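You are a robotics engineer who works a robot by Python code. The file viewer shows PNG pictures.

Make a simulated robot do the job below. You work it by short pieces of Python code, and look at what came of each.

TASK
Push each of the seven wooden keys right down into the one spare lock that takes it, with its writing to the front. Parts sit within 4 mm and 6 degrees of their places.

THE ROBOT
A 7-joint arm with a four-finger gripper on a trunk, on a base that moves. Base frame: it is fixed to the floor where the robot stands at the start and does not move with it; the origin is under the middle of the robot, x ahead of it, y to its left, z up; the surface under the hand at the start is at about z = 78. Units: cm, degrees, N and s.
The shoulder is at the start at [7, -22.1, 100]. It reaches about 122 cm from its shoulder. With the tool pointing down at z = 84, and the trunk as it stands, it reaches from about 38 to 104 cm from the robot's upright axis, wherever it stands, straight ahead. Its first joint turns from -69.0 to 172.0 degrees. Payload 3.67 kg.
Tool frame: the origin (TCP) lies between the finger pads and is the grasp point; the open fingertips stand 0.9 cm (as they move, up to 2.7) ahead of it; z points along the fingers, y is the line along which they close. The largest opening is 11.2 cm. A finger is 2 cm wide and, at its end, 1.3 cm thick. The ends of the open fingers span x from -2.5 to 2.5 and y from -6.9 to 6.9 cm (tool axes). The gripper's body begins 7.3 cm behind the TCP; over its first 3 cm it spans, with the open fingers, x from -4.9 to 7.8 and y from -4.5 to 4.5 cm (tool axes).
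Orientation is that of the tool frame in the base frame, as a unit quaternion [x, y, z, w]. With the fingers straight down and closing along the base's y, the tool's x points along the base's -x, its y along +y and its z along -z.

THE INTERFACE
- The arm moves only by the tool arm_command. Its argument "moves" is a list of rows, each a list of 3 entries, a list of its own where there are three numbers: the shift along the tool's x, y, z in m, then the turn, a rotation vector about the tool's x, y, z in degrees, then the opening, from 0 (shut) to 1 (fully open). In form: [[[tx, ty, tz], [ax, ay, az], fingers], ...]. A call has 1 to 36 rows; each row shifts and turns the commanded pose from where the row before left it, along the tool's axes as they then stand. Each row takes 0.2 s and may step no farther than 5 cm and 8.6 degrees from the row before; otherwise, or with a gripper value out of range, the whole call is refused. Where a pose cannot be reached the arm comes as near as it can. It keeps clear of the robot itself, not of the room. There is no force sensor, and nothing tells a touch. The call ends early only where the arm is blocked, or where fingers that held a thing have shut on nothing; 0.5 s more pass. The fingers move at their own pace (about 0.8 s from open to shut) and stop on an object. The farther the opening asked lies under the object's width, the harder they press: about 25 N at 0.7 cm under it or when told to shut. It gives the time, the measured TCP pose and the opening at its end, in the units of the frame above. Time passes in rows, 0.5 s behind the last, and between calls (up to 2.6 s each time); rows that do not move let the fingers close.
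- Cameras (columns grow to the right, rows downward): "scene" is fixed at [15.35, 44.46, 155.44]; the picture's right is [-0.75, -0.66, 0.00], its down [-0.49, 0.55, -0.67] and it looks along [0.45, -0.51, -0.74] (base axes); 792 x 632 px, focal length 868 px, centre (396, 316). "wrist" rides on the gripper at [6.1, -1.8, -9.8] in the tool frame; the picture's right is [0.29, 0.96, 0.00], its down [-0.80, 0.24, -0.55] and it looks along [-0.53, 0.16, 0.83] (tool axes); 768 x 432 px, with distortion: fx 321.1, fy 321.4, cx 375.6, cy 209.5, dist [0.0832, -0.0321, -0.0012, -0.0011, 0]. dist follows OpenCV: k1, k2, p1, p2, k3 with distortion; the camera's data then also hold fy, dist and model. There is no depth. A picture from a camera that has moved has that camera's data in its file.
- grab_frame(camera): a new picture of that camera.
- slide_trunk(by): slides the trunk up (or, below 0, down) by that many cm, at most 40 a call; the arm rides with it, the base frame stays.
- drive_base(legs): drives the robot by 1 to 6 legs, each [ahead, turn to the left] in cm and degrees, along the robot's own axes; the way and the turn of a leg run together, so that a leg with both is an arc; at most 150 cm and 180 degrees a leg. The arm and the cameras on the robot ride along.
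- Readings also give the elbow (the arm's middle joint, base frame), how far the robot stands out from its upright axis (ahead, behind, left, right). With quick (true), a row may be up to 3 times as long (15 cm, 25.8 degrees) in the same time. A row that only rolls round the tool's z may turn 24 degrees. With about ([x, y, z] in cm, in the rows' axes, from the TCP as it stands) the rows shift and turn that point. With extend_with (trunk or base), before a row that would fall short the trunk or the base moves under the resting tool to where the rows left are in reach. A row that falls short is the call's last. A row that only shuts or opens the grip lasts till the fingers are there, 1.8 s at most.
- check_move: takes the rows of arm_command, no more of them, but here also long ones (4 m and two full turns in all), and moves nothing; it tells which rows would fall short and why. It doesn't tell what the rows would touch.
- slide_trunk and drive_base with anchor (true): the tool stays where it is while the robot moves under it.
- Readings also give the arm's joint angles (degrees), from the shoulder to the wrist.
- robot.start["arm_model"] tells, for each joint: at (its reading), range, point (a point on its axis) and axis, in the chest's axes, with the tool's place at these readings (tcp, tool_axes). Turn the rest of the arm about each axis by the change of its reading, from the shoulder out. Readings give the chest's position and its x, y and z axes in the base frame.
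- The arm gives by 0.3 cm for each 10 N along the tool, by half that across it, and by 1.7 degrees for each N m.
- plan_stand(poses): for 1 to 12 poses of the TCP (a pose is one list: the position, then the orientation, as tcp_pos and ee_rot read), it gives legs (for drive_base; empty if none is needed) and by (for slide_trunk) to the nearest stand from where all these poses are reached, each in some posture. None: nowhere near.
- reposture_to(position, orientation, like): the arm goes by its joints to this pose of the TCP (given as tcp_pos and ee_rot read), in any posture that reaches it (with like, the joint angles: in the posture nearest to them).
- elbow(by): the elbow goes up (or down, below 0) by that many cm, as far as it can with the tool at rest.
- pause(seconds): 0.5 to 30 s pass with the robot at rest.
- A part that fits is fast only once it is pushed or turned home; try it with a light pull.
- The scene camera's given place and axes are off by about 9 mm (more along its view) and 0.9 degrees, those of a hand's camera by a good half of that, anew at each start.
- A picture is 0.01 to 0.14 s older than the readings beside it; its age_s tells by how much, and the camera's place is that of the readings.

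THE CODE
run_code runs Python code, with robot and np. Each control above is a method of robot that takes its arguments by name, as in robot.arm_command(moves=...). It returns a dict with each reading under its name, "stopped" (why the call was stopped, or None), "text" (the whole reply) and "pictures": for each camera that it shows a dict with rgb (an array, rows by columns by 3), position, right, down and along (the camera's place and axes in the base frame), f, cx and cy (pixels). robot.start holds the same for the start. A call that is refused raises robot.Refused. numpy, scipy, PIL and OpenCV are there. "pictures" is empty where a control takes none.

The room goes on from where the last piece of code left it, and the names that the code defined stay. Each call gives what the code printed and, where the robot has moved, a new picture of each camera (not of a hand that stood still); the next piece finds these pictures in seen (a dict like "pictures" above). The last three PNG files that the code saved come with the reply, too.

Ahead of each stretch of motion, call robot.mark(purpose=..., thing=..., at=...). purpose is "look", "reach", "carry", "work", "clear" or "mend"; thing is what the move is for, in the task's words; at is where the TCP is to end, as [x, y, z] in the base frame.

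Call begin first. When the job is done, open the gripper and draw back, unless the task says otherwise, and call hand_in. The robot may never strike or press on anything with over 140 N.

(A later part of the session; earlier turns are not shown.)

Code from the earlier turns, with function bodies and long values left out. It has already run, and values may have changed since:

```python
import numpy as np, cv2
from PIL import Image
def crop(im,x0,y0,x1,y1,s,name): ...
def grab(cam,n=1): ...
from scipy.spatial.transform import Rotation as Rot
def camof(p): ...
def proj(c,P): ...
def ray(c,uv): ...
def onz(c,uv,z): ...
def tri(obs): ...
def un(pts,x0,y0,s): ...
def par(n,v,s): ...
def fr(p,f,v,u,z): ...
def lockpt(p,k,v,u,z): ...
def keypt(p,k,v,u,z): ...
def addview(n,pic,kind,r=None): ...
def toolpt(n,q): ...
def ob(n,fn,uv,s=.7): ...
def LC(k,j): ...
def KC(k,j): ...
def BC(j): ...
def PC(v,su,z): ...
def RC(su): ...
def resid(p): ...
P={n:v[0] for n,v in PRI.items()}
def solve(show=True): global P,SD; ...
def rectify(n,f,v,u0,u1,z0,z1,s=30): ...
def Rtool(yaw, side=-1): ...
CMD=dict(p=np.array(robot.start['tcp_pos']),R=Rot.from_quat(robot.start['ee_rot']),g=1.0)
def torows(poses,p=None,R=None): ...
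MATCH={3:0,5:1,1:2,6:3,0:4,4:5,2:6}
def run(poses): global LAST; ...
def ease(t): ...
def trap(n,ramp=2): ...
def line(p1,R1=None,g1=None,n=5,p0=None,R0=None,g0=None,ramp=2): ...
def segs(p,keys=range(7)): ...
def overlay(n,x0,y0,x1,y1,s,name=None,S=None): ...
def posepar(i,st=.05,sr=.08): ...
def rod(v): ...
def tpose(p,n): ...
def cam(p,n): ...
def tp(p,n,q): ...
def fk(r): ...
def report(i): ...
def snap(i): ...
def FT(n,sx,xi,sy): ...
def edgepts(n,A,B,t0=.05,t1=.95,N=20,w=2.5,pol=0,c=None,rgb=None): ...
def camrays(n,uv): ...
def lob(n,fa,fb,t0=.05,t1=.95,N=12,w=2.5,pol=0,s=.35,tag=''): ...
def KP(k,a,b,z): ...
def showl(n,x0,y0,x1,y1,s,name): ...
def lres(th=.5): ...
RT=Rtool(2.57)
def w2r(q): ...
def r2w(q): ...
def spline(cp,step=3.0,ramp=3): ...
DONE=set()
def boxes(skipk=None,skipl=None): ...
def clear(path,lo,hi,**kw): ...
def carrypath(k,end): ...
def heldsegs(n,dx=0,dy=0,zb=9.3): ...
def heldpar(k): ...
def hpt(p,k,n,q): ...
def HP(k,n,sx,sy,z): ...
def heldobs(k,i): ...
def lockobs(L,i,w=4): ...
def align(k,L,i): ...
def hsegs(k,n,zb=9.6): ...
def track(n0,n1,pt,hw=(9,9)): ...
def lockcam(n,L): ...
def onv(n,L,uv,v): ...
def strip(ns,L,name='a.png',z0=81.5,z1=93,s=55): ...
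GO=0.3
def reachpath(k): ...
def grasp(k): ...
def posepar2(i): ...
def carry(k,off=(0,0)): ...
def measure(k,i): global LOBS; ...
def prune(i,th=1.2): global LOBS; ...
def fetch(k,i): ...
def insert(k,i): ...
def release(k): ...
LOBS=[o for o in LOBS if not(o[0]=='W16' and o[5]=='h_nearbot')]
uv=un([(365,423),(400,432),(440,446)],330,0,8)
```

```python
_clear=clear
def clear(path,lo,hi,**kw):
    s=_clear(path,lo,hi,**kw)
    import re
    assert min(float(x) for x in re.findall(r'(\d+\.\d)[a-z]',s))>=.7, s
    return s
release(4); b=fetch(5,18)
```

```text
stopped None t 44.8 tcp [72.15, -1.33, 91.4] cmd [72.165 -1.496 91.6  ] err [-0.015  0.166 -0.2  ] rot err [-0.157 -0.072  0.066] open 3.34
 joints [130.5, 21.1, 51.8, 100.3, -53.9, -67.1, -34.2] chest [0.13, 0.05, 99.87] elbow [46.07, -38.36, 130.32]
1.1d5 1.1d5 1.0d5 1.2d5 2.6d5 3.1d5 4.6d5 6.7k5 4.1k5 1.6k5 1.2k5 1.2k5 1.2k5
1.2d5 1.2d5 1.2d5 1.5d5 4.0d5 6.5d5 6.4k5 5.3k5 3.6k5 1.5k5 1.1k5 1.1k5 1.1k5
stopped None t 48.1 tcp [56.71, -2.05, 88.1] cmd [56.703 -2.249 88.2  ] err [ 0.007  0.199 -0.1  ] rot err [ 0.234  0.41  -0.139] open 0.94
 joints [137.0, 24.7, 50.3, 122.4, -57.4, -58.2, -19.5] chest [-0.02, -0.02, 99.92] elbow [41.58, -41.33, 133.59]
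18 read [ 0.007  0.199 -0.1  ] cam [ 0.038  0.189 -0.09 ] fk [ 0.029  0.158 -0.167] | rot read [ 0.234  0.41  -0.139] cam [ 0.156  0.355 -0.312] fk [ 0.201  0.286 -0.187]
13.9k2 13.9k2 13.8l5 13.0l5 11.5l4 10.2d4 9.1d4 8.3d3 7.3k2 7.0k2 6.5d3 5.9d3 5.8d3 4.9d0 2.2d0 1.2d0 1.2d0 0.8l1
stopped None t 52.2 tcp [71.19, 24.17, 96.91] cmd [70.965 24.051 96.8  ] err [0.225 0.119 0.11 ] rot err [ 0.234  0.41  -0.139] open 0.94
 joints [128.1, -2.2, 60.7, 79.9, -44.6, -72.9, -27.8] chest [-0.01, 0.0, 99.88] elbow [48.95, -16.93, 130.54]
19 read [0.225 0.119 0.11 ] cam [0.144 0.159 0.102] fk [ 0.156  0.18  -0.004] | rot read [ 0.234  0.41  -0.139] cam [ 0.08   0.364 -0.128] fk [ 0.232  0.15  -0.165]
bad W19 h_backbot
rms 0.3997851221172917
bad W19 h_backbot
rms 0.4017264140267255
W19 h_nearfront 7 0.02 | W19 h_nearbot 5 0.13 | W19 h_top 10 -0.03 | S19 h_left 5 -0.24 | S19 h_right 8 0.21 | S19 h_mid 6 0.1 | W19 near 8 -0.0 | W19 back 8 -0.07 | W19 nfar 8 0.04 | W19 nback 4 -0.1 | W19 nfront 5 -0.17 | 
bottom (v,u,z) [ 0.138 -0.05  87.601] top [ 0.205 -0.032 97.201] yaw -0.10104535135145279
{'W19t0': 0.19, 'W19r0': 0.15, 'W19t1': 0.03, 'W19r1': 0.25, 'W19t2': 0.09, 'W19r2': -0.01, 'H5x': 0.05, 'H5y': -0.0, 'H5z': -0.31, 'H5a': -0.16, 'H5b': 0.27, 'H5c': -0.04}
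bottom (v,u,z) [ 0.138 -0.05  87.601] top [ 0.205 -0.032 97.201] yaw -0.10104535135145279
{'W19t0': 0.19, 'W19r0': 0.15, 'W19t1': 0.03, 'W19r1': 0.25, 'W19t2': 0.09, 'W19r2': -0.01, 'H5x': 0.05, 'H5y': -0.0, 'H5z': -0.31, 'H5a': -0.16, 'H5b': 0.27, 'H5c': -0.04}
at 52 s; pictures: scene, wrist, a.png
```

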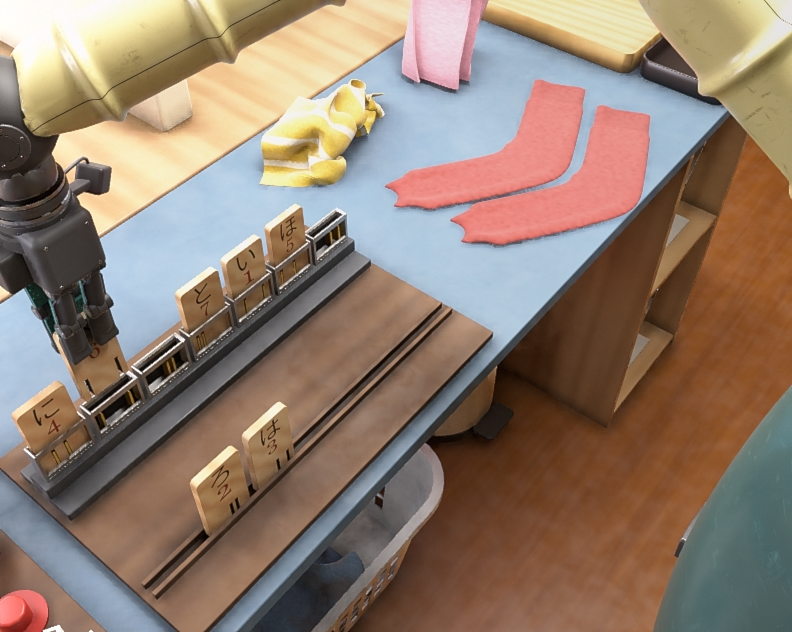

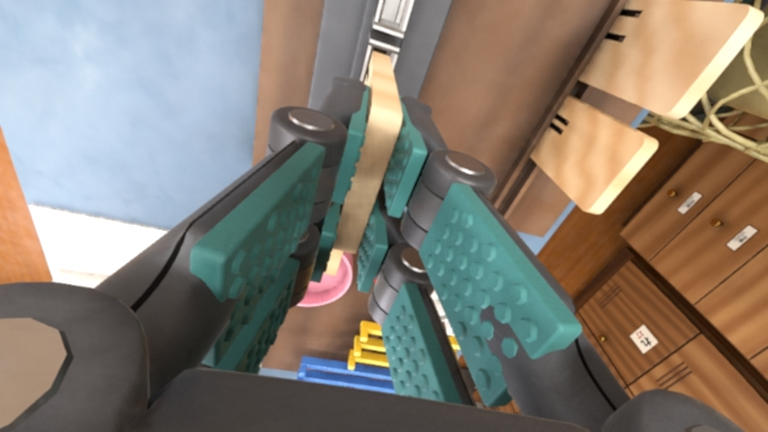

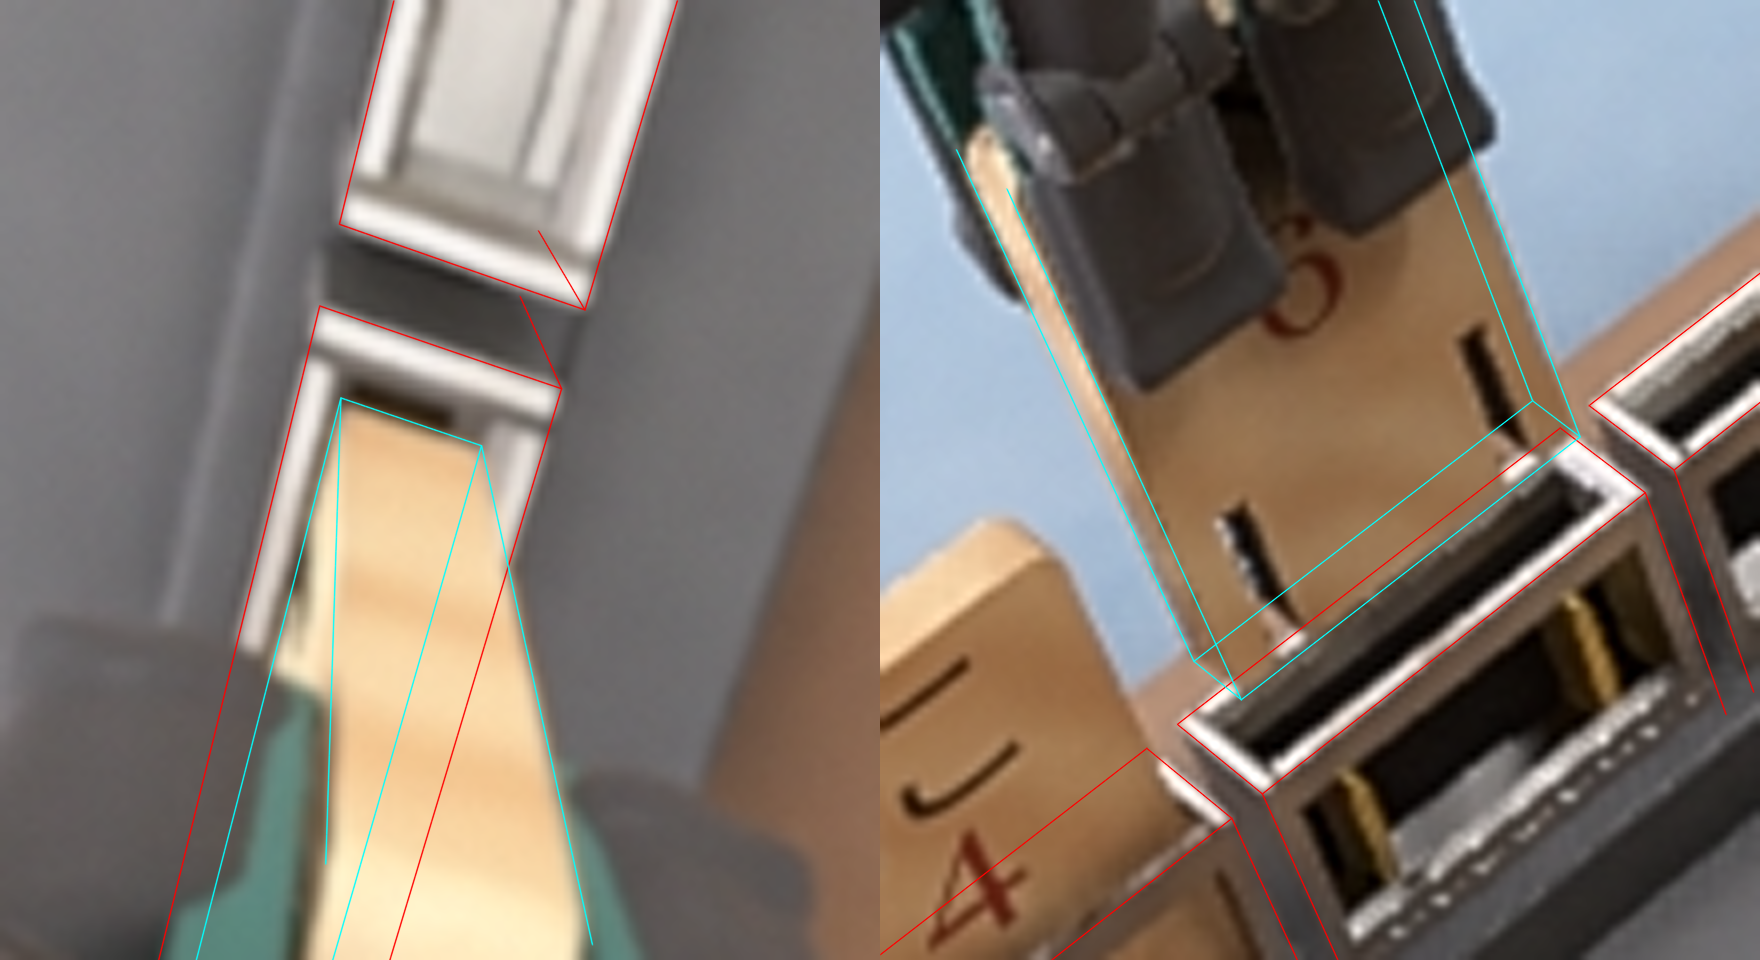

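```python
r=insert(5,19)
```

```text
shift [-0.196  0.033]
stopped None t 54.5 tcp [70.94, 24.31, 91.79] cmd [70.954 24.103 91.3  ] err [-0.014  0.207  0.49 ] rot err [-0.1   -0.382 -0.269] open 0.94
 joints [125.9, -2.7, 58.9, 82.5, -47.1, -68.4, -25.9] chest [-0.07, -0.02, 99.88] elbow [50.05, -16.61, 128.86]
20 read [-0.014  0.207  0.49 ] cam [0.015 0.043 0.452] fk [-0.062  0.17   0.285] | rot read [-0.1   -0.382 -0.269] cam [-0.242 -0.499 -0.394] fk [-0.041 -0.366 -0.3  ]
at 55 s; pictures: scene, wrist, a.png
```

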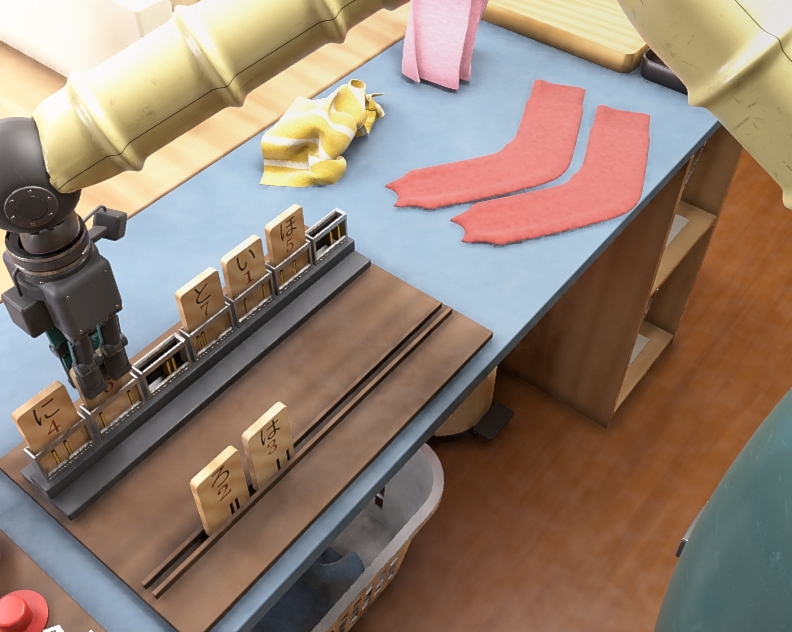

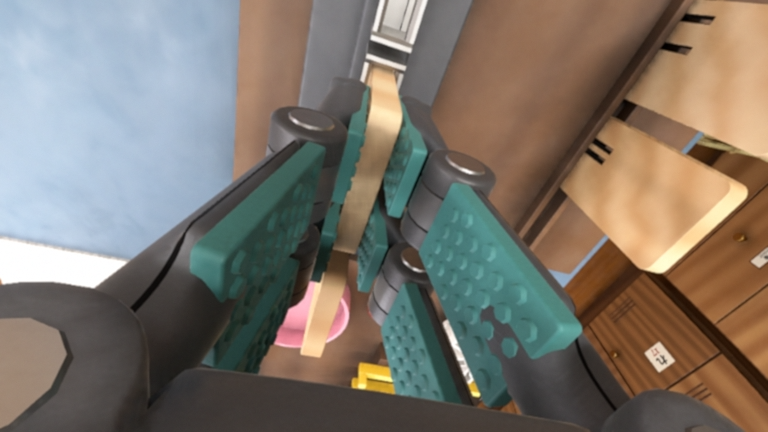

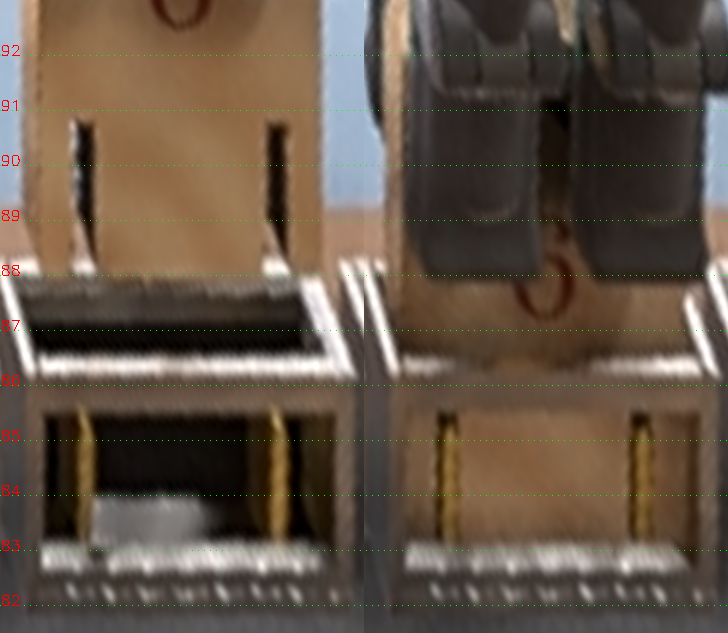

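```python
release(5); b=fetch(1,21)
```

```text
stopped None t 55.2 tcp [70.9, 24.18, 91.57] cmd [70.954 24.103 91.6  ] err [-0.054  0.077 -0.03 ] rot err [-0.1   -0.382 -0.269] open 3.32
 joints [125.9, -2.7, 58.8, 82.6, -47.2, -68.2, -25.8] chest [0.01, -0.1, 99.93] elbow [50.12, -16.51, 128.7]
1.1d1 1.1d1 1.0d1 1.2d1 2.6d1 3.1d1 4.6d1 6.7k1 4.1k1 1.6k1 1.2k1 1.2k1 1.2k1
1.2d1 1.2d1 1.2d1 1.5d1 4.0d1 6.5d1 6.4k1 5.3k1 3.6k1 1.5k1 1.1k1 1.1k1 1.1k1
stopped None t 58.7 tcp [55.38, 23.38, 88.14] cmd [55.501 23.237 88.2  ] err [-0.121  0.143 -0.06 ] rot err [-0.173  0.482 -0.301] open 0.92
 joints [133.0, -1.8, 59.8, 103.9, -47.0, -57.5, -12.1] chest [0.01, -0.12, 100.0] elbow [45.97, -17.08, 133.99]
21 read [-0.121  0.143 -0.06 ] cam [ 0.024  0.221 -0.085] fk [ 0.031  0.045 -0.105] | rot read [-0.173  0.482 -0.301] cam [-0.196  0.412 -0.258] fk [-0.044  0.455 -0.186]
1.2k2 1.2k2 1.2k2 1.2k2 1.2k2 1.9k2 3.8k2 6.0k2 4.3d1 2.0d3 1.2d1 1.2d1 0.8l2
stopped None t 61.7 tcp [71.4, 17.72, 96.63] cmd [71.26  17.668 96.8  ] err [ 0.14   0.052 -0.17 ] rot err [-0.011  0.486 -0.301] open 0.92
 joints [129.1, 4.0, 59.4, 86.0, -46.1, -72.1, -28.9] chest [0.13, -0.12, 99.9] elbow [48.56, -22.49, 131.3]
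22 read [ 0.14   0.052 -0.17 ] cam [ 0.104  0.053 -0.191] fk [ 0.169 -0.034 -0.263] | rot read [-0.011  0.486 -0.301] cam [-0.176  0.469 -0.252] fk [-0.067  0.582 -0.124]
rms 0.39781849007781617
rms 0.3976953990972748
W22 h_nearfront 7 -0.07 | W22 h_nearbot 5 0.06 | W22 h_backbot 6 0.0 | W22 h_top 10 -0.04 | S22 h_left 10 -0.42 | S22 h_right 8 0.17 | S22 h_mid 10 0.19 | W22 near 8 0.02 | W22 back 8 0.01 | 
bottom (v,u,z) [ 0.07  -0.074 87.374] top [ 0.085 -0.064 96.974] yaw -0.15506395532673034
{'W22t0': 0.1, 'W22r0': -0.1, 'W22t1': -0.09, 'W22r1': 0.45, 'W22t2': -0.2, 'W22r2': -0.08, 'H1x': -0.03, 'H1y': -0.01, 'H1z': -0.38, 'H1a': 0.37, 'H1b': -0.02, 'H1c': -0.05}
bottom (v,u,z) [ 0.07  -0.074 87.374] top [ 0.085 -0.064 96.974] yaw -0.15506395532673034
{'W22t0': 0.1, 'W22r0': -0.1, 'W22t1': -0.09, 'W22r1': 0.45, 'W22t2': -0.2, 'W22r2': -0.08, 'H1x': -0.03, 'H1y': -0.01, 'H1z': -0.38, 'H1a': 0.37, 'H1b': -0.02, 'H1c': -0.05}
at 62 s; pictures: scene, wrist, a.png
```

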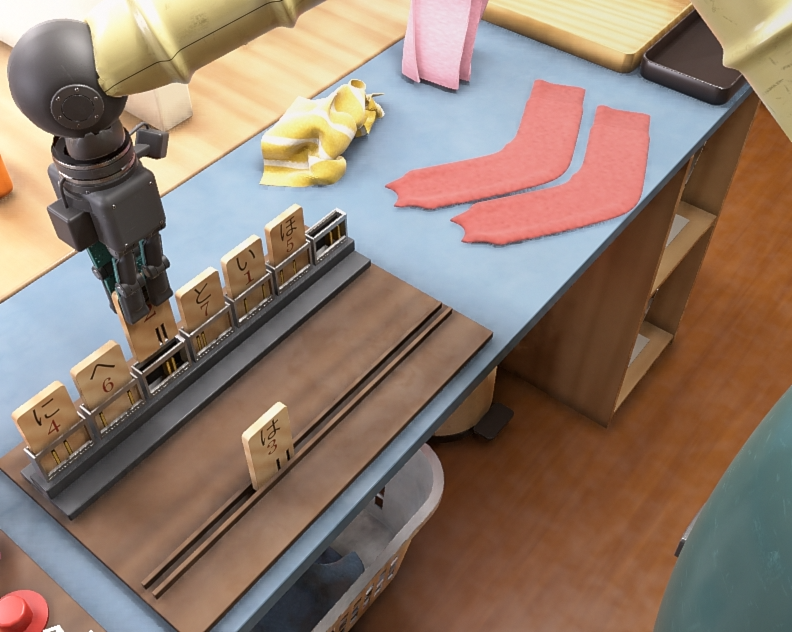

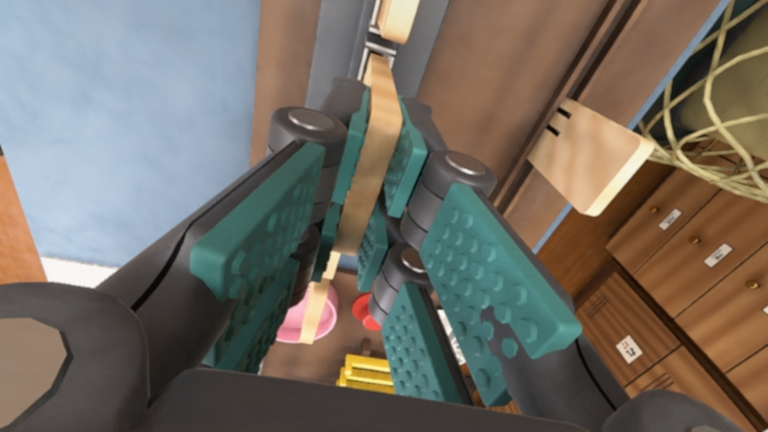

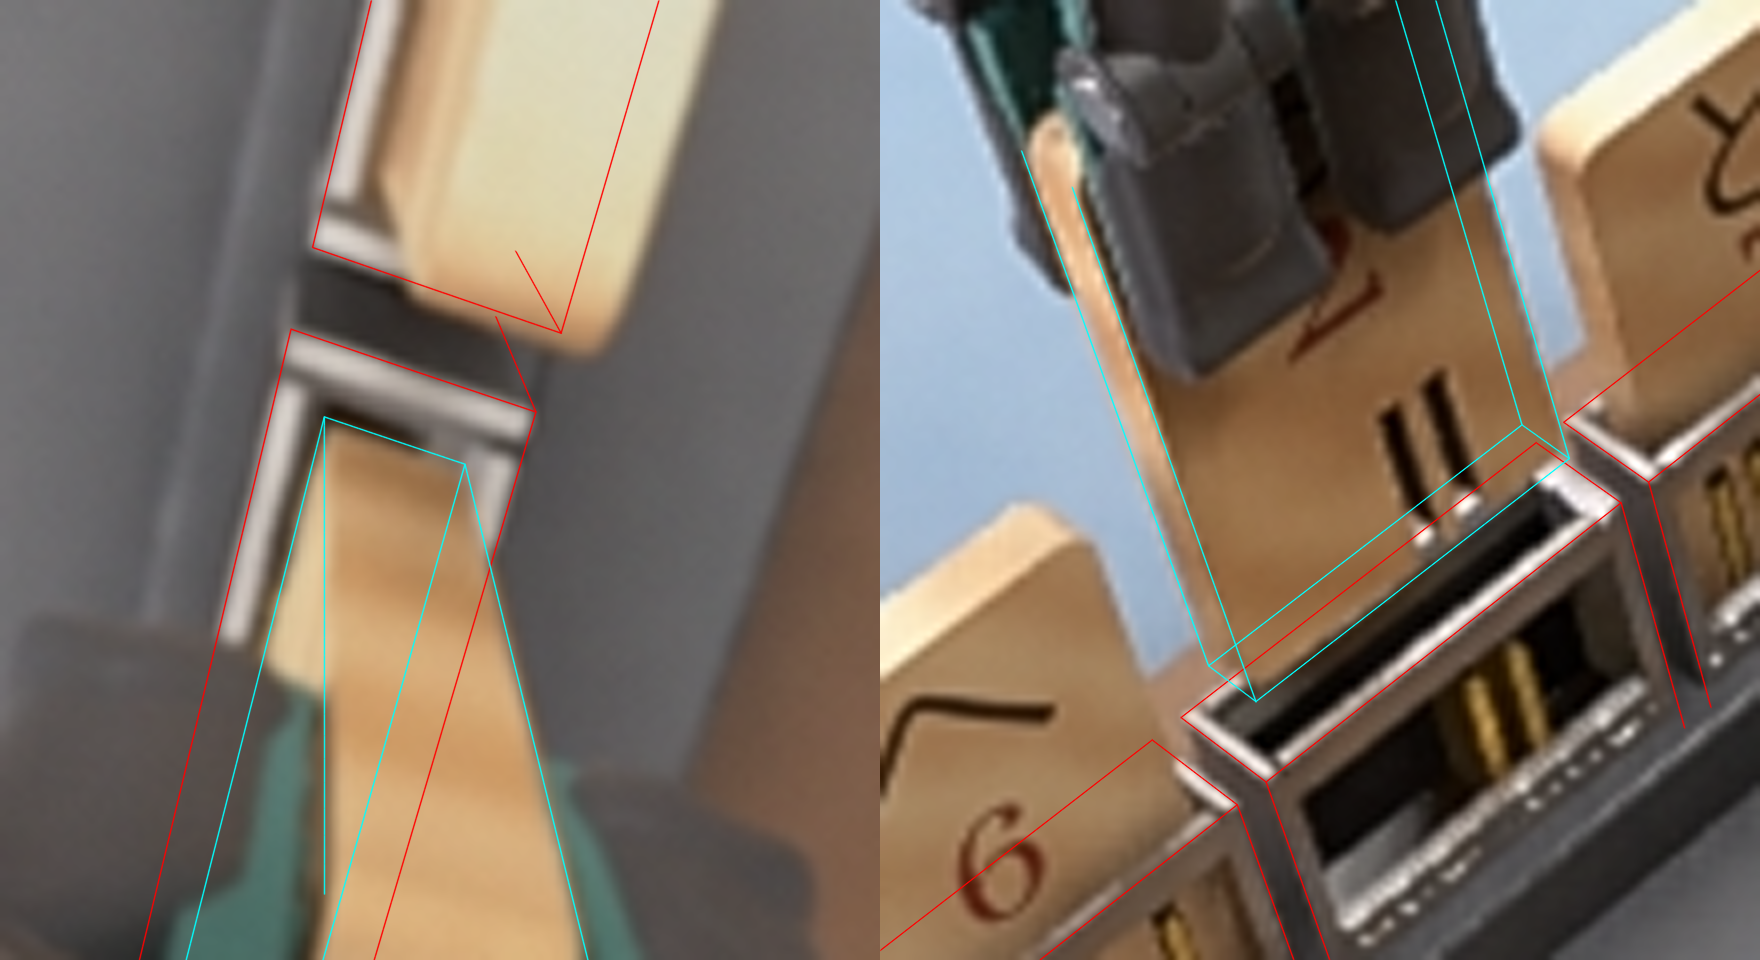

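```python
r=insert(1,22)
```

```text
shift [-0.1    0.064]
stopped None t 63.8 tcp [71.22, 17.85, 91.7] cmd [71.255 17.639 91.3  ] err [-0.035  0.211  0.4  ] rot err [ 0.119 -0.497  0.224] open 0.92
 joints [127.5, 3.2, 57.0, 88.3, -47.9, -67.2, -28.0] chest [0.02, -0.03, 100.03] elbow [49.19, -21.67, 129.95]
23 read [-0.035  0.211  0.4  ] cam [-0.099  0.251  0.406] fk [0.018 0.192 0.514] | rot read [ 0.119 -0.497  0.224] cam [ 0.015 -0.325  0.104] fk [ 0.136 -0.399  0.196]
at 64 s; pictures: scene, wrist, a.png
```

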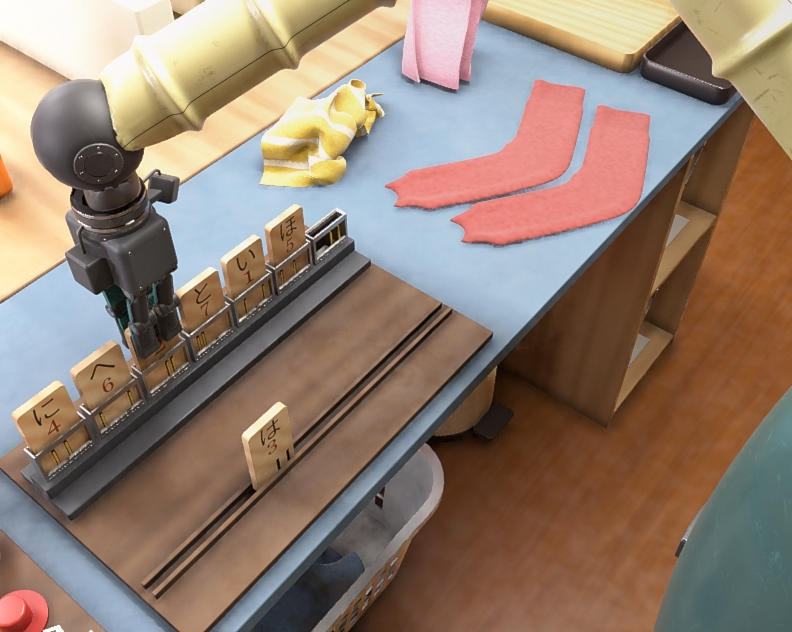

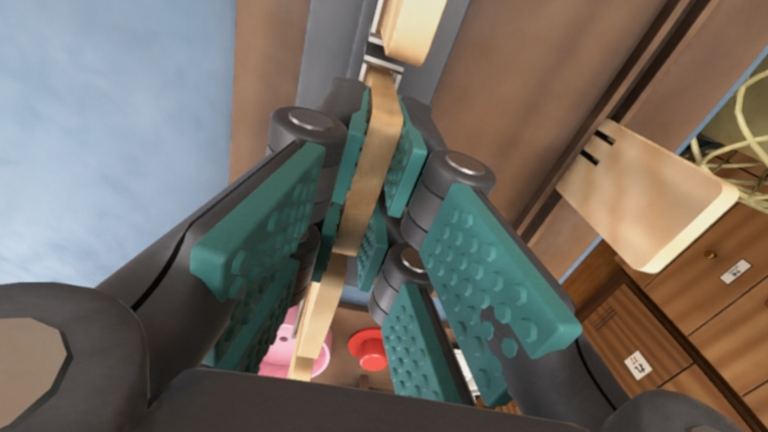

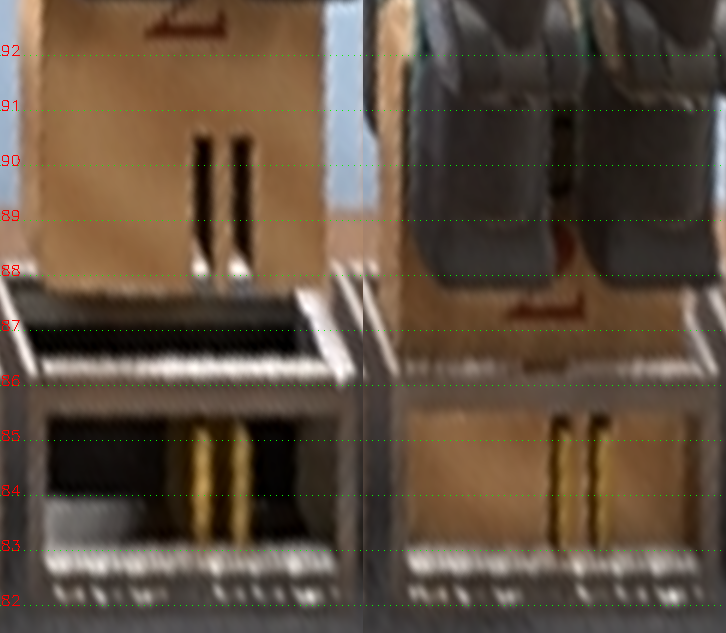

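```python
release(1); b=fetch(2,24)
```

```text
stopped None t 64.5 tcp [71.18, 17.92, 91.69] cmd [71.255 17.639 91.6  ] err [-0.075  0.281  0.09 ] rot err [ 0.119 -0.497  0.224] open 3.32
 joints [127.1, 3.4, 57.6, 88.4, -48.6, -67.5, -27.5] chest [0.06, 0.01, 100.01] elbow [49.74, -22.15, 129.86]
1.1d2 1.1d2 1.0d2 1.2d2 2.6d2 3.1d2 4.6d2 6.7k2 4.1k2 1.6k2 1.2k2 1.2k2 1.2k2
1.2d2 1.2d2 1.2d2 1.6d2 4.1d2 6.5d2 6.4k2 5.3k2 3.6k2 1.5k2 1.1k2 1.1k2 1.1k2
stopped None t 67.9 tcp [55.69, 17.2, 88.37] cmd [55.793 16.866 88.2  ] err [-0.103  0.334  0.17 ] rot err [-0.011  0.486 -0.301] open 0.95
 joints [134.1, 4.5, 58.0, 109.8, -49.1, -56.7, -13.0] chest [0.06, 0.01, 100.06] elbow [45.65, -22.98, 135.16]
24 read [-0.103  0.334  0.17 ] cam [-0.039  0.36   0.196] fk [-0.054  0.283  0.165] | rot read [-0.011  0.486 -0.301] cam [-0.011  0.463 -0.426] fk [ 0.063  0.561 -0.242]
14.2l2 14.1l2 13.8l2 13.0l2 11.5l3 10.2l3 9.1d3 8.3d3 7.6d3 7.1d4 6.5d4 5.9d5 5.1d5 4.0d5 2.2d5 1.2d5 1.2d5 0.8l6
stopped None t 71.9 tcp [72.46, -7.81, 96.77] cmd [72.477 -7.91  96.8  ] err [-0.017  0.1   -0.03 ] rot err [-0.011  0.486 -0.301] open 0.95
 joints [134.1, 27.3, 51.7, 100.4, -52.6, -72.6, -38.7] chest [0.06, 0.0, 100.0] elbow [42.74, -43.67, 131.61]
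25 read [-0.017  0.1   -0.03 ] cam [-0.153  0.238  0.056] fk [-0.117  0.196  0.045] | rot read [-0.011  0.486 -0.301] cam [ 0.089  0.443 -0.294] fk [ 0.045  0.475 -0.236]
none W25 h_nearbot
rms 0.4165529149304529
none W25 h_nearbot
rms 0.4020269544785685
W25 h_nearfront 10 0.01 | W25 h_backbot 4 -0.11 | W25 h_top 10 0.02 | S25 h_left 6 -0.37 | S25 h_right 8 0.22 | S25 h_mid 10 0.24 | W25 near 8 -0.04 | W25 back 8 0.03 | 
bottom (v,u,z) [-0.176 -0.004 87.469] top [-0.138 -0.06  97.069] yaw -0.2303305356360138
{'W25t0': -0.12, 'W25r0': 0.02, 'W25t1': 0.04, 'W25r1': 0.41, 'W25t2': 0.02, 'W25r2': -0.14, 'H2x': 0.09, 'H2y': 0.01, 'H2z': -0.25, 'H2a': 0.18, 'H2b': -0.3, 'H2c': -0.04}
bottom (v,u,z) [-0.176 -0.004 87.469] top [-0.138 -0.06  97.069] yaw -0.2303305356360138
{'W25t0': -0.12, 'W25r0': 0.02, 'W25t1': 0.04, 'W25r1': 0.41, 'W25t2': 0.02, 'W25r2': -0.14, 'H2x': 0.09, 'H2y': 0.01, 'H2z': -0.25, 'H2a': 0.18, 'H2b': -0.3, 'H2c': -0.04}
at 72 s; pictures: scene, wrist, a.png
```

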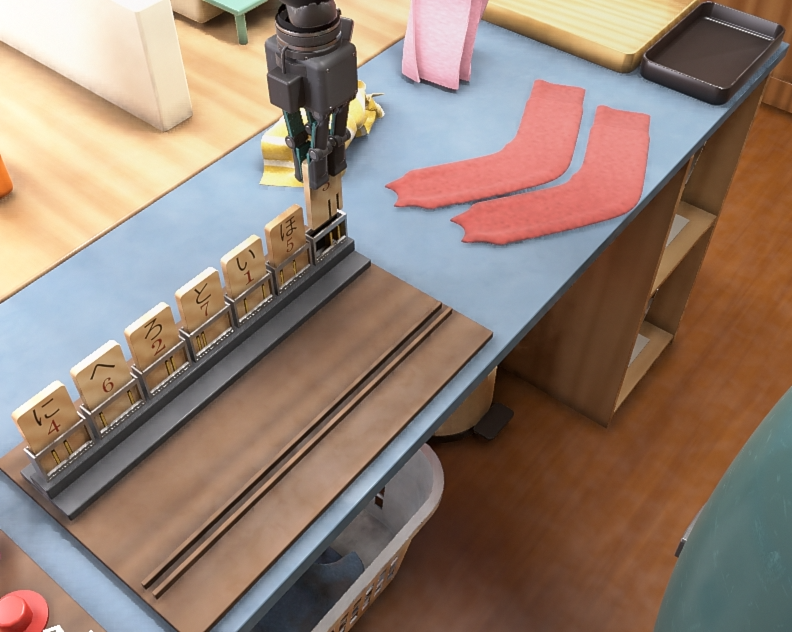

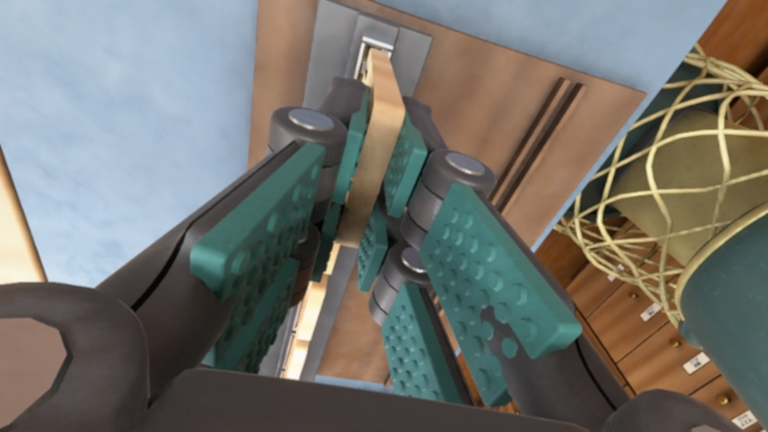

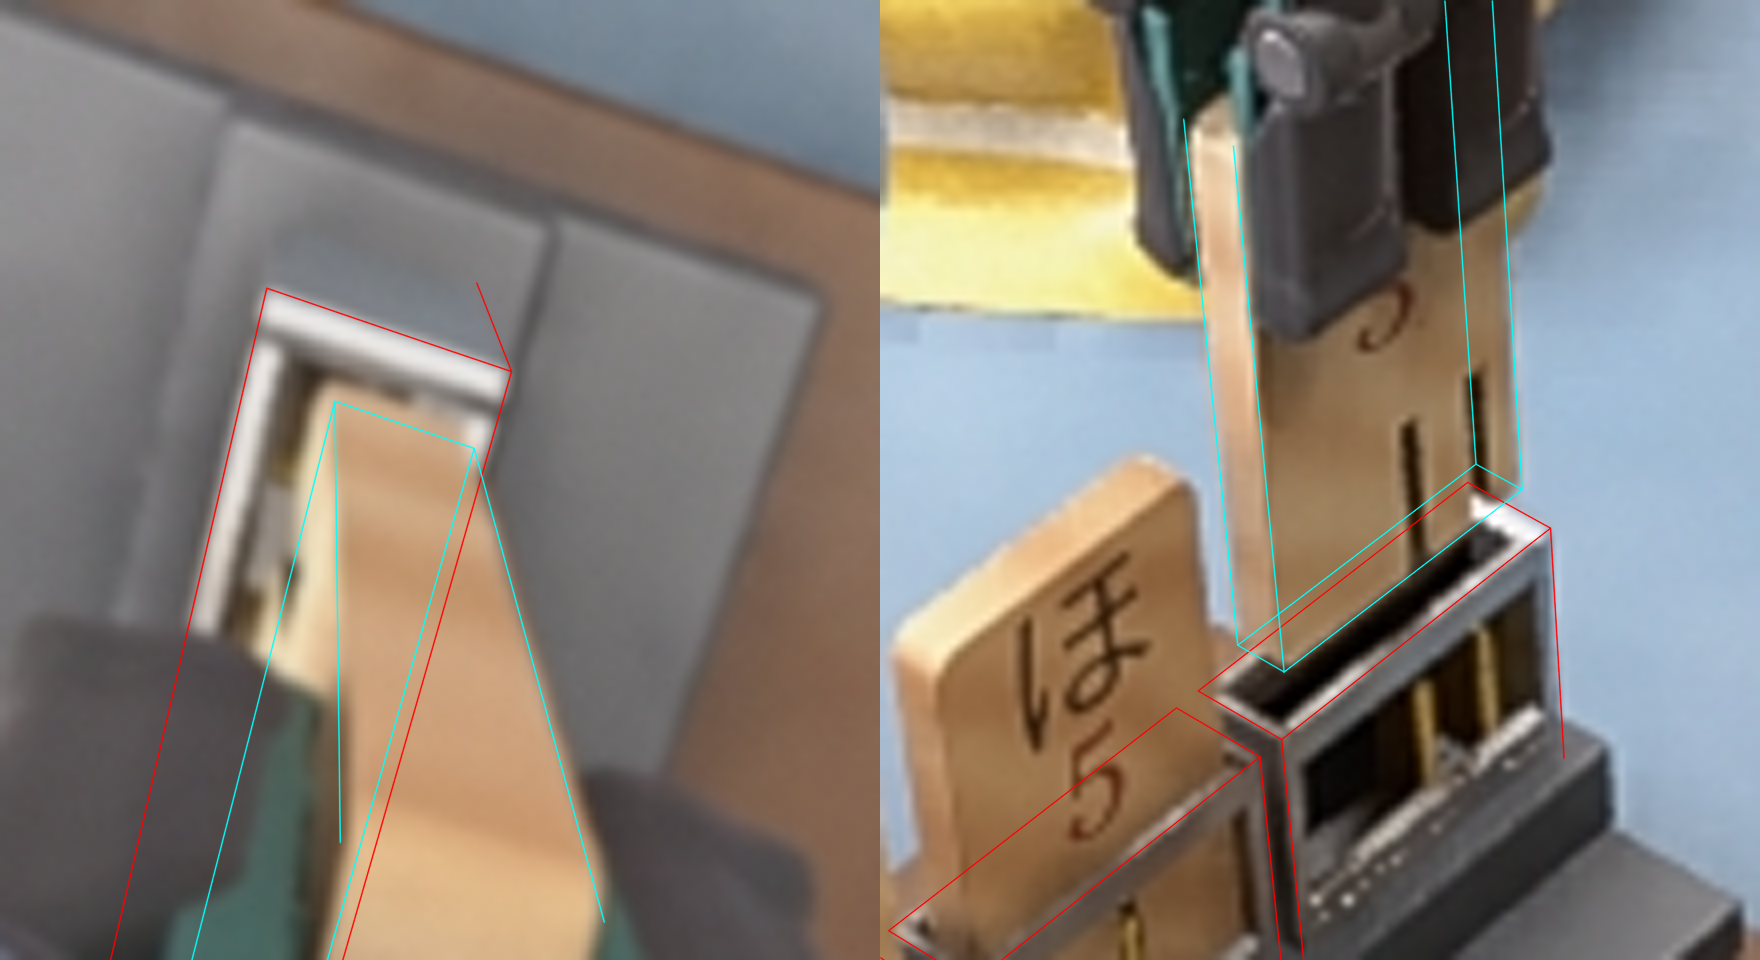

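```python
uv=un([(350,383),(385,394),(420,404)],330,0,8)
LOBS.append(('W25',HP(2,'W25',1,1,9.3),HP(2,'W25',1,-1,9.3),camrays('W25',uv),.6,'h_nearbot',uv))
solve(False); b=align(2,6,25)
b=measure(2,25)
```

```text
rms 0.41394584542394164
bottom (v,u,z) [-0.121 -0.127 87.462] top [-0.122 -0.063 97.061] yaw -0.19540359202407329
{'W25t0': -0.11, 'W25r0': 0.01, 'W25t1': 0.05, 'W25r1': 0.42, 'W25t2': -0.0, 'W25r2': -0.14, 'H2x': 0.12, 'H2y': -0.0, 'H2z': -0.26, 'H2a': 0.42, 'H2b': 0.4, 'H2c': -0.07}
rms 0.4100313264014573
rms 0.40714837355847494
W25 h_nearfront 9 -0.15 | W25 h_nearbot 5 0.49 | W25 h_backbot 5 -0.53 | W25 h_top 10 -0.06 | S25 h_left 6 -0.22 | S25 h_right 8 0.25 | S25 h_mid 10 0.31 | W25 near 8 -0.09 | W25 back 8 0.09 | 
bottom (v,u,z) [-0.098 -0.113 87.488] top [-0.121 -0.092 97.087] yaw -0.2202608795302613
{'W25t0': -0.12, 'W25r0': 0.01, 'W25t1': 0.05, 'W25r1': 0.42, 'W25t2': 0.01, 'W25r2': -0.14, 'H2x': 0.14, 'H2y': -0.01, 'H2z': -0.28, 'H2a': 0.55, 'H2b': 0.15, 'H2c': -0.05}
at 72 s; pictures: a.png
```

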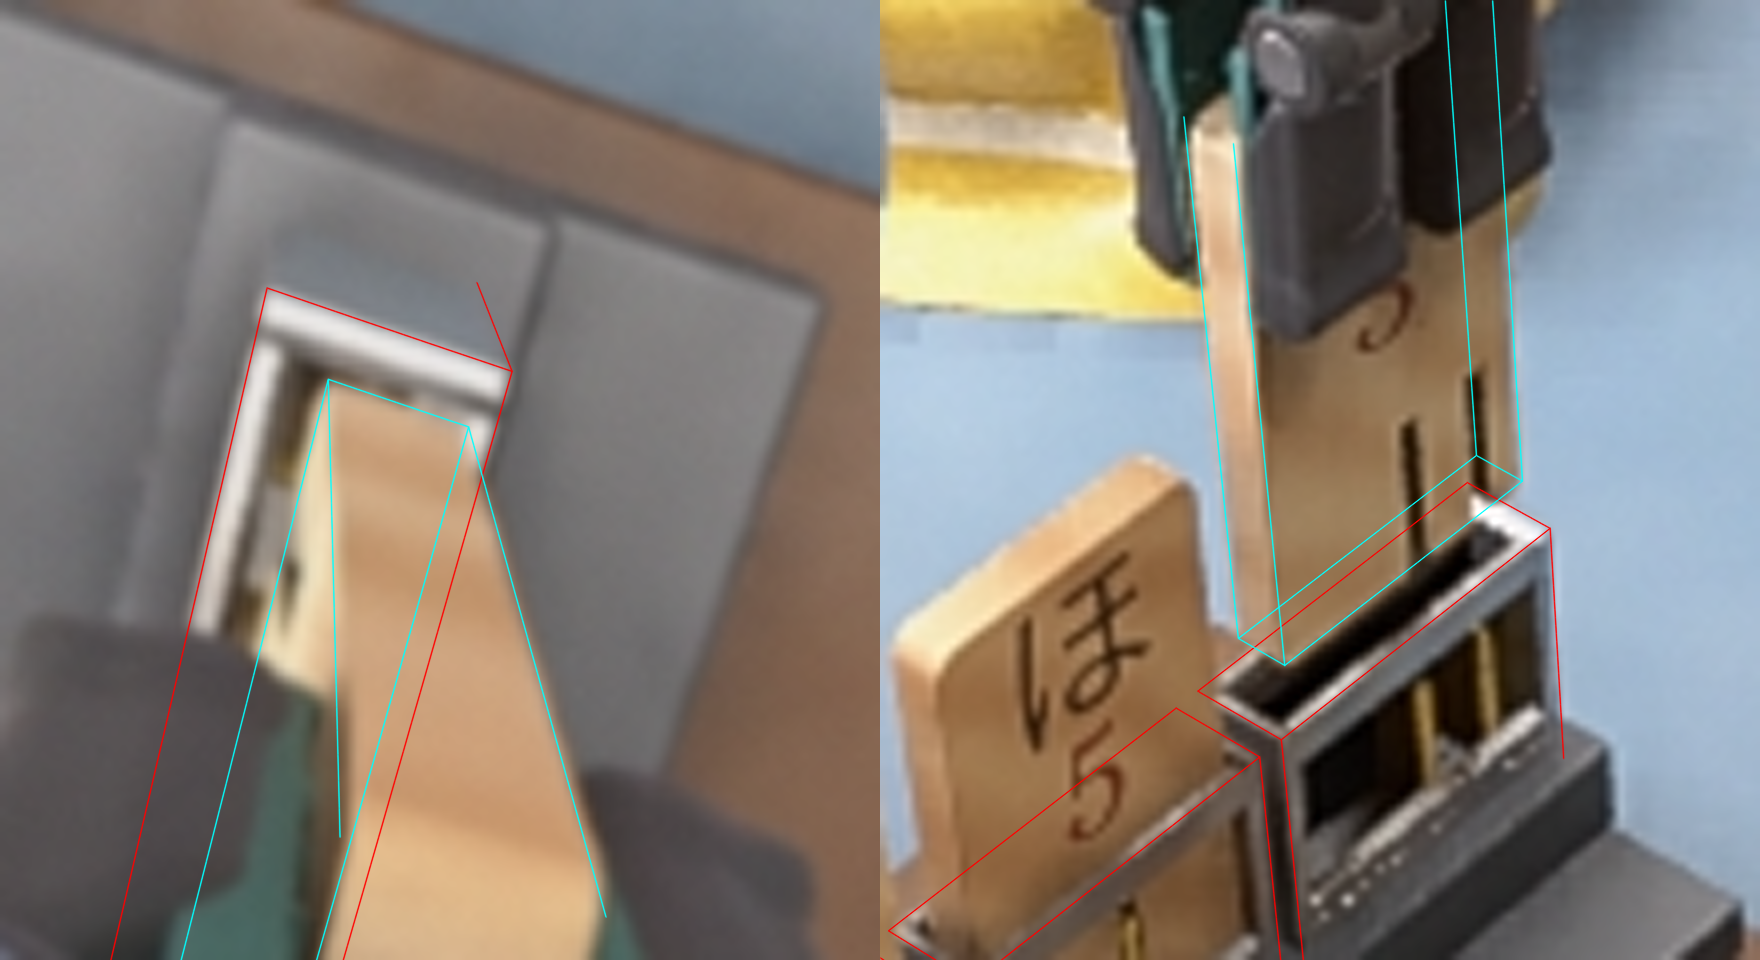

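```python
r=insert(2,25)
```

```text
shift [0.096 0.093]
stopped None t 74.1 tcp [72.51, -7.52, 91.87] cmd [72.452 -7.764 91.3  ] err [0.058 0.244 0.57 ] rot err [-0.221  0.011 -0.429] open 0.95
 joints [131.5, 26.9, 50.1, 102.0, -55.2, -68.5, -37.3] chest [-0.01, -0.01, 100.08] elbow [44.2, -43.31, 129.96]
26 read [0.058 0.244 0.57 ] cam [0.071 0.29  0.68 ] fk [0.053 0.182 0.767] | rot read [-0.221  0.011 -0.429] cam [-0.055 -0.058 -0.431] fk [-0.006 -0.118 -0.362]
at 74 s; pictures: scene, wrist, a.png
```

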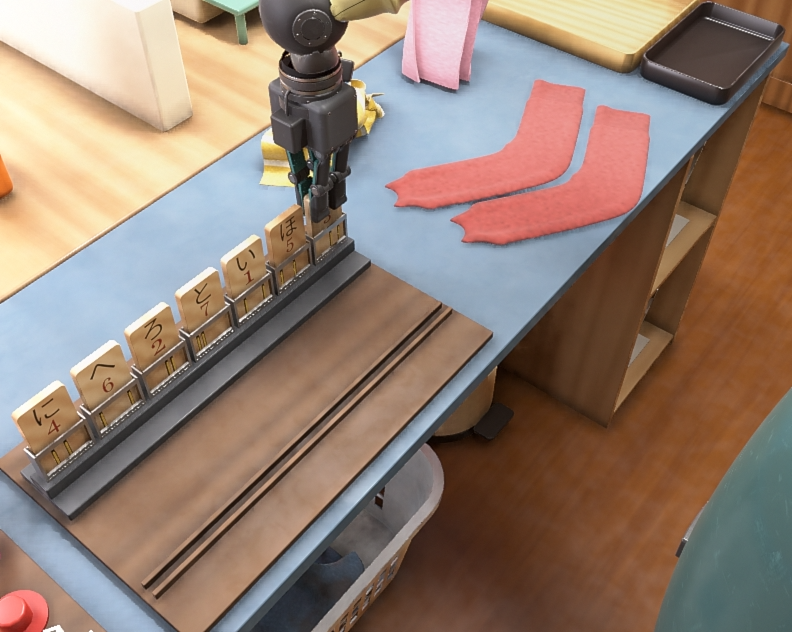

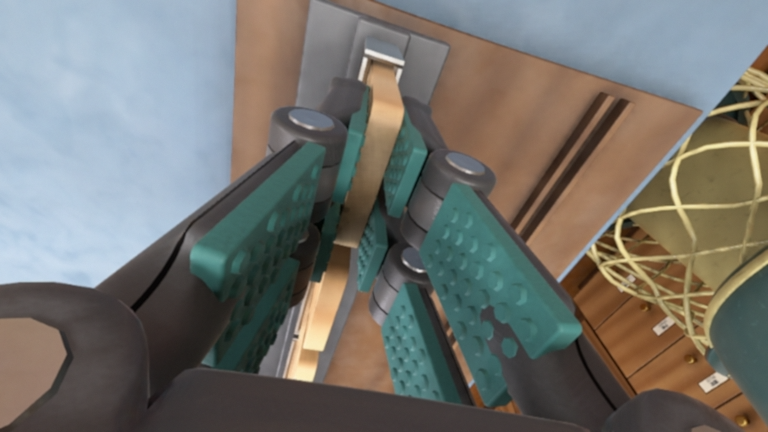

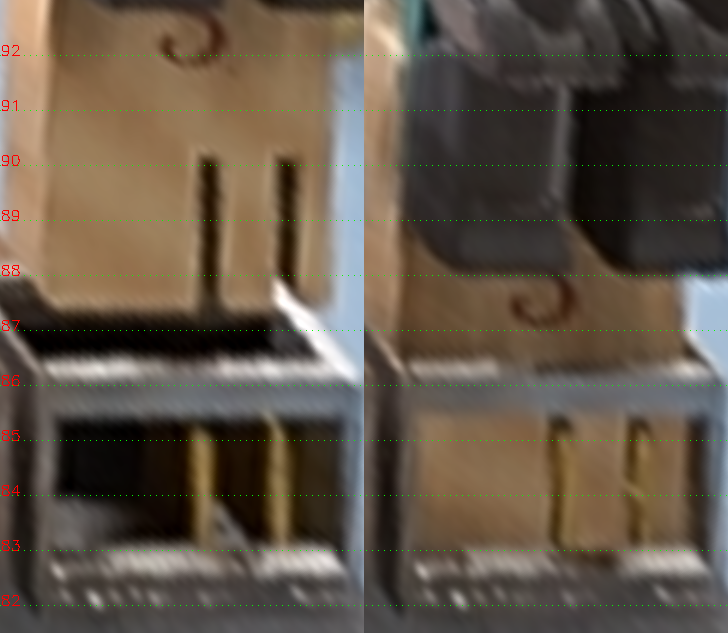

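```python
release(2)
a=w2r(CMD['p']); Q=spline([a,a+[0,0,6],a+[-1,-1,12],a+[-8,-5,16]],step=3)
robot.mark(purpose='clear',thing='wooden key 3',at=[float(x) for x in r2w(Q[-1])])
r=run([(r2w(x),RT,float(np.clip(GO+(x[2]-95)/8,GO,1))) for x in Q])
snap(27)
im=rectify('S27','l',-.46,23.5,-23.5,81,94,36).copy()
for z in(92.15,):
    im[int((94-z)*36),::5]=(255,0,0)
Image.fromarray(im).save('a.png')
for L in range(7):
    uv,o=edgepts('S27',lockpt(P,L,-.46,2.6,92.15),lockpt(P,L,-.46,-2.6,92.15),.2,.8,10,2.2)
    X=np.array([onv('S27',L,x,-.46) for x in uv]); print(L,len(X),'top z',X[:,2].mean().round(2),'tilt',np.degrees(np.polyfit(X[:,1],X[:,2],1)[0]).round(1))
```

```text
stopped None t 74.9 tcp [72.45, -7.56, 91.68] cmd [72.452 -7.764 91.6  ] err [-0.002  0.204  0.08 ] rot err [-0.058  0.014  0.056] open 3.34
 joints [131.4, 26.9, 50.0, 102.2, -55.4, -68.2, -37.6] chest [0.07, 0.0, 100.04] elbow [44.26, -43.2, 129.71]
stopped None t 77.3 tcp [64.56, -12.89, 107.59] cmd [ 64.697 -13.135 107.6  ] err [-0.137  0.245 -0.01 ] rot err [ 0.238  0.248 -0.139] open 11.21
 joints [144.8, 35.4, 53.8, 106.7, -48.6, -81.2, -38.7] chest [0.07, -0.02, 100.04] elbow [34.31, -49.73, 134.51]
27 read [-0.137  0.245 -0.01 ] cam [ 0.138  0.282 -0.021] fk [0.01  0.254 0.167] | rot read [ 0.238  0.248 -0.139] cam [ 0.213  0.17  -0.237] fk [ 0.241  0.192 -0.219]
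0 10 top z 92.18 tilt 0.4
1 10 top z 92.16 tilt 0.3
2 10 top z 92.15 tilt 0.1
3 10 top z 92.11 tilt 0.6
4 10 top z 92.1 tilt 0.5
5 10 top z 92.07 tilt -0.1
6 10 top z 92.05 tilt 0.2
at 77 s; pictures: scene, wrist, a.png
```

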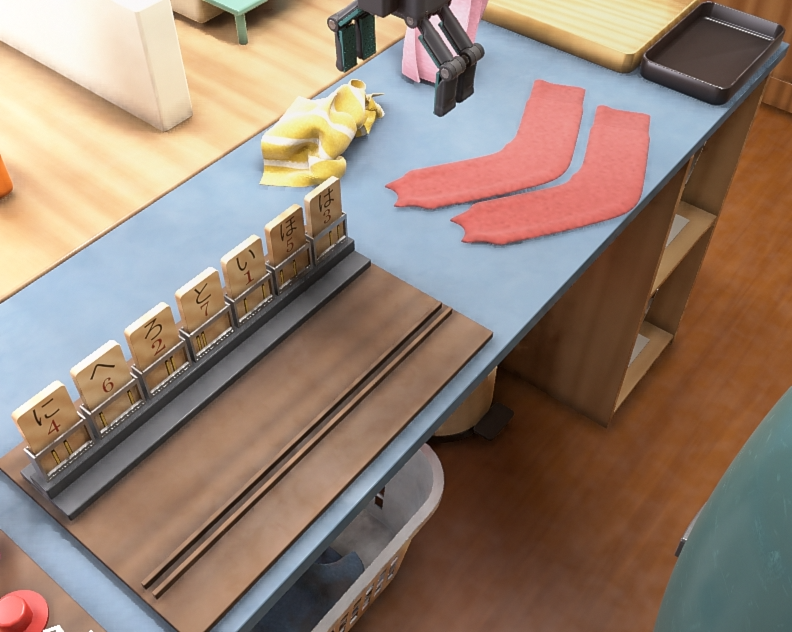

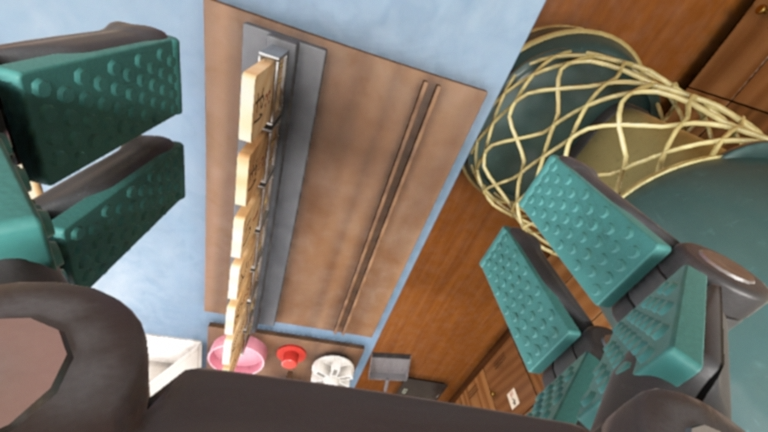

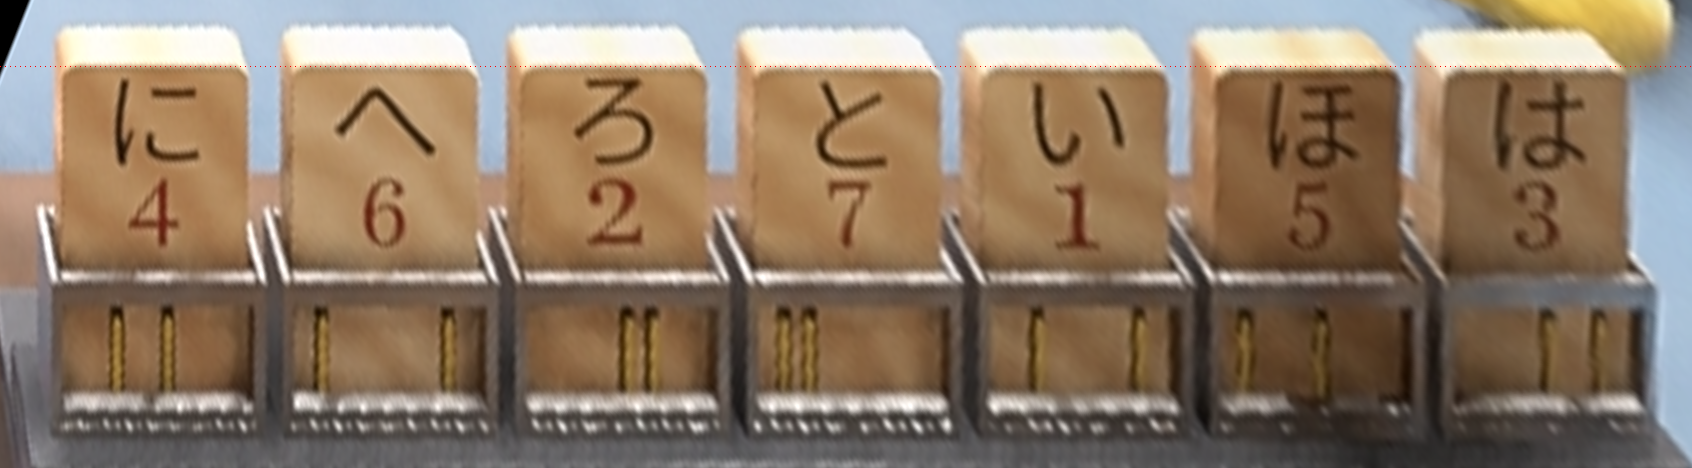

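Request:
hand_in()

```text
Handed in.
```

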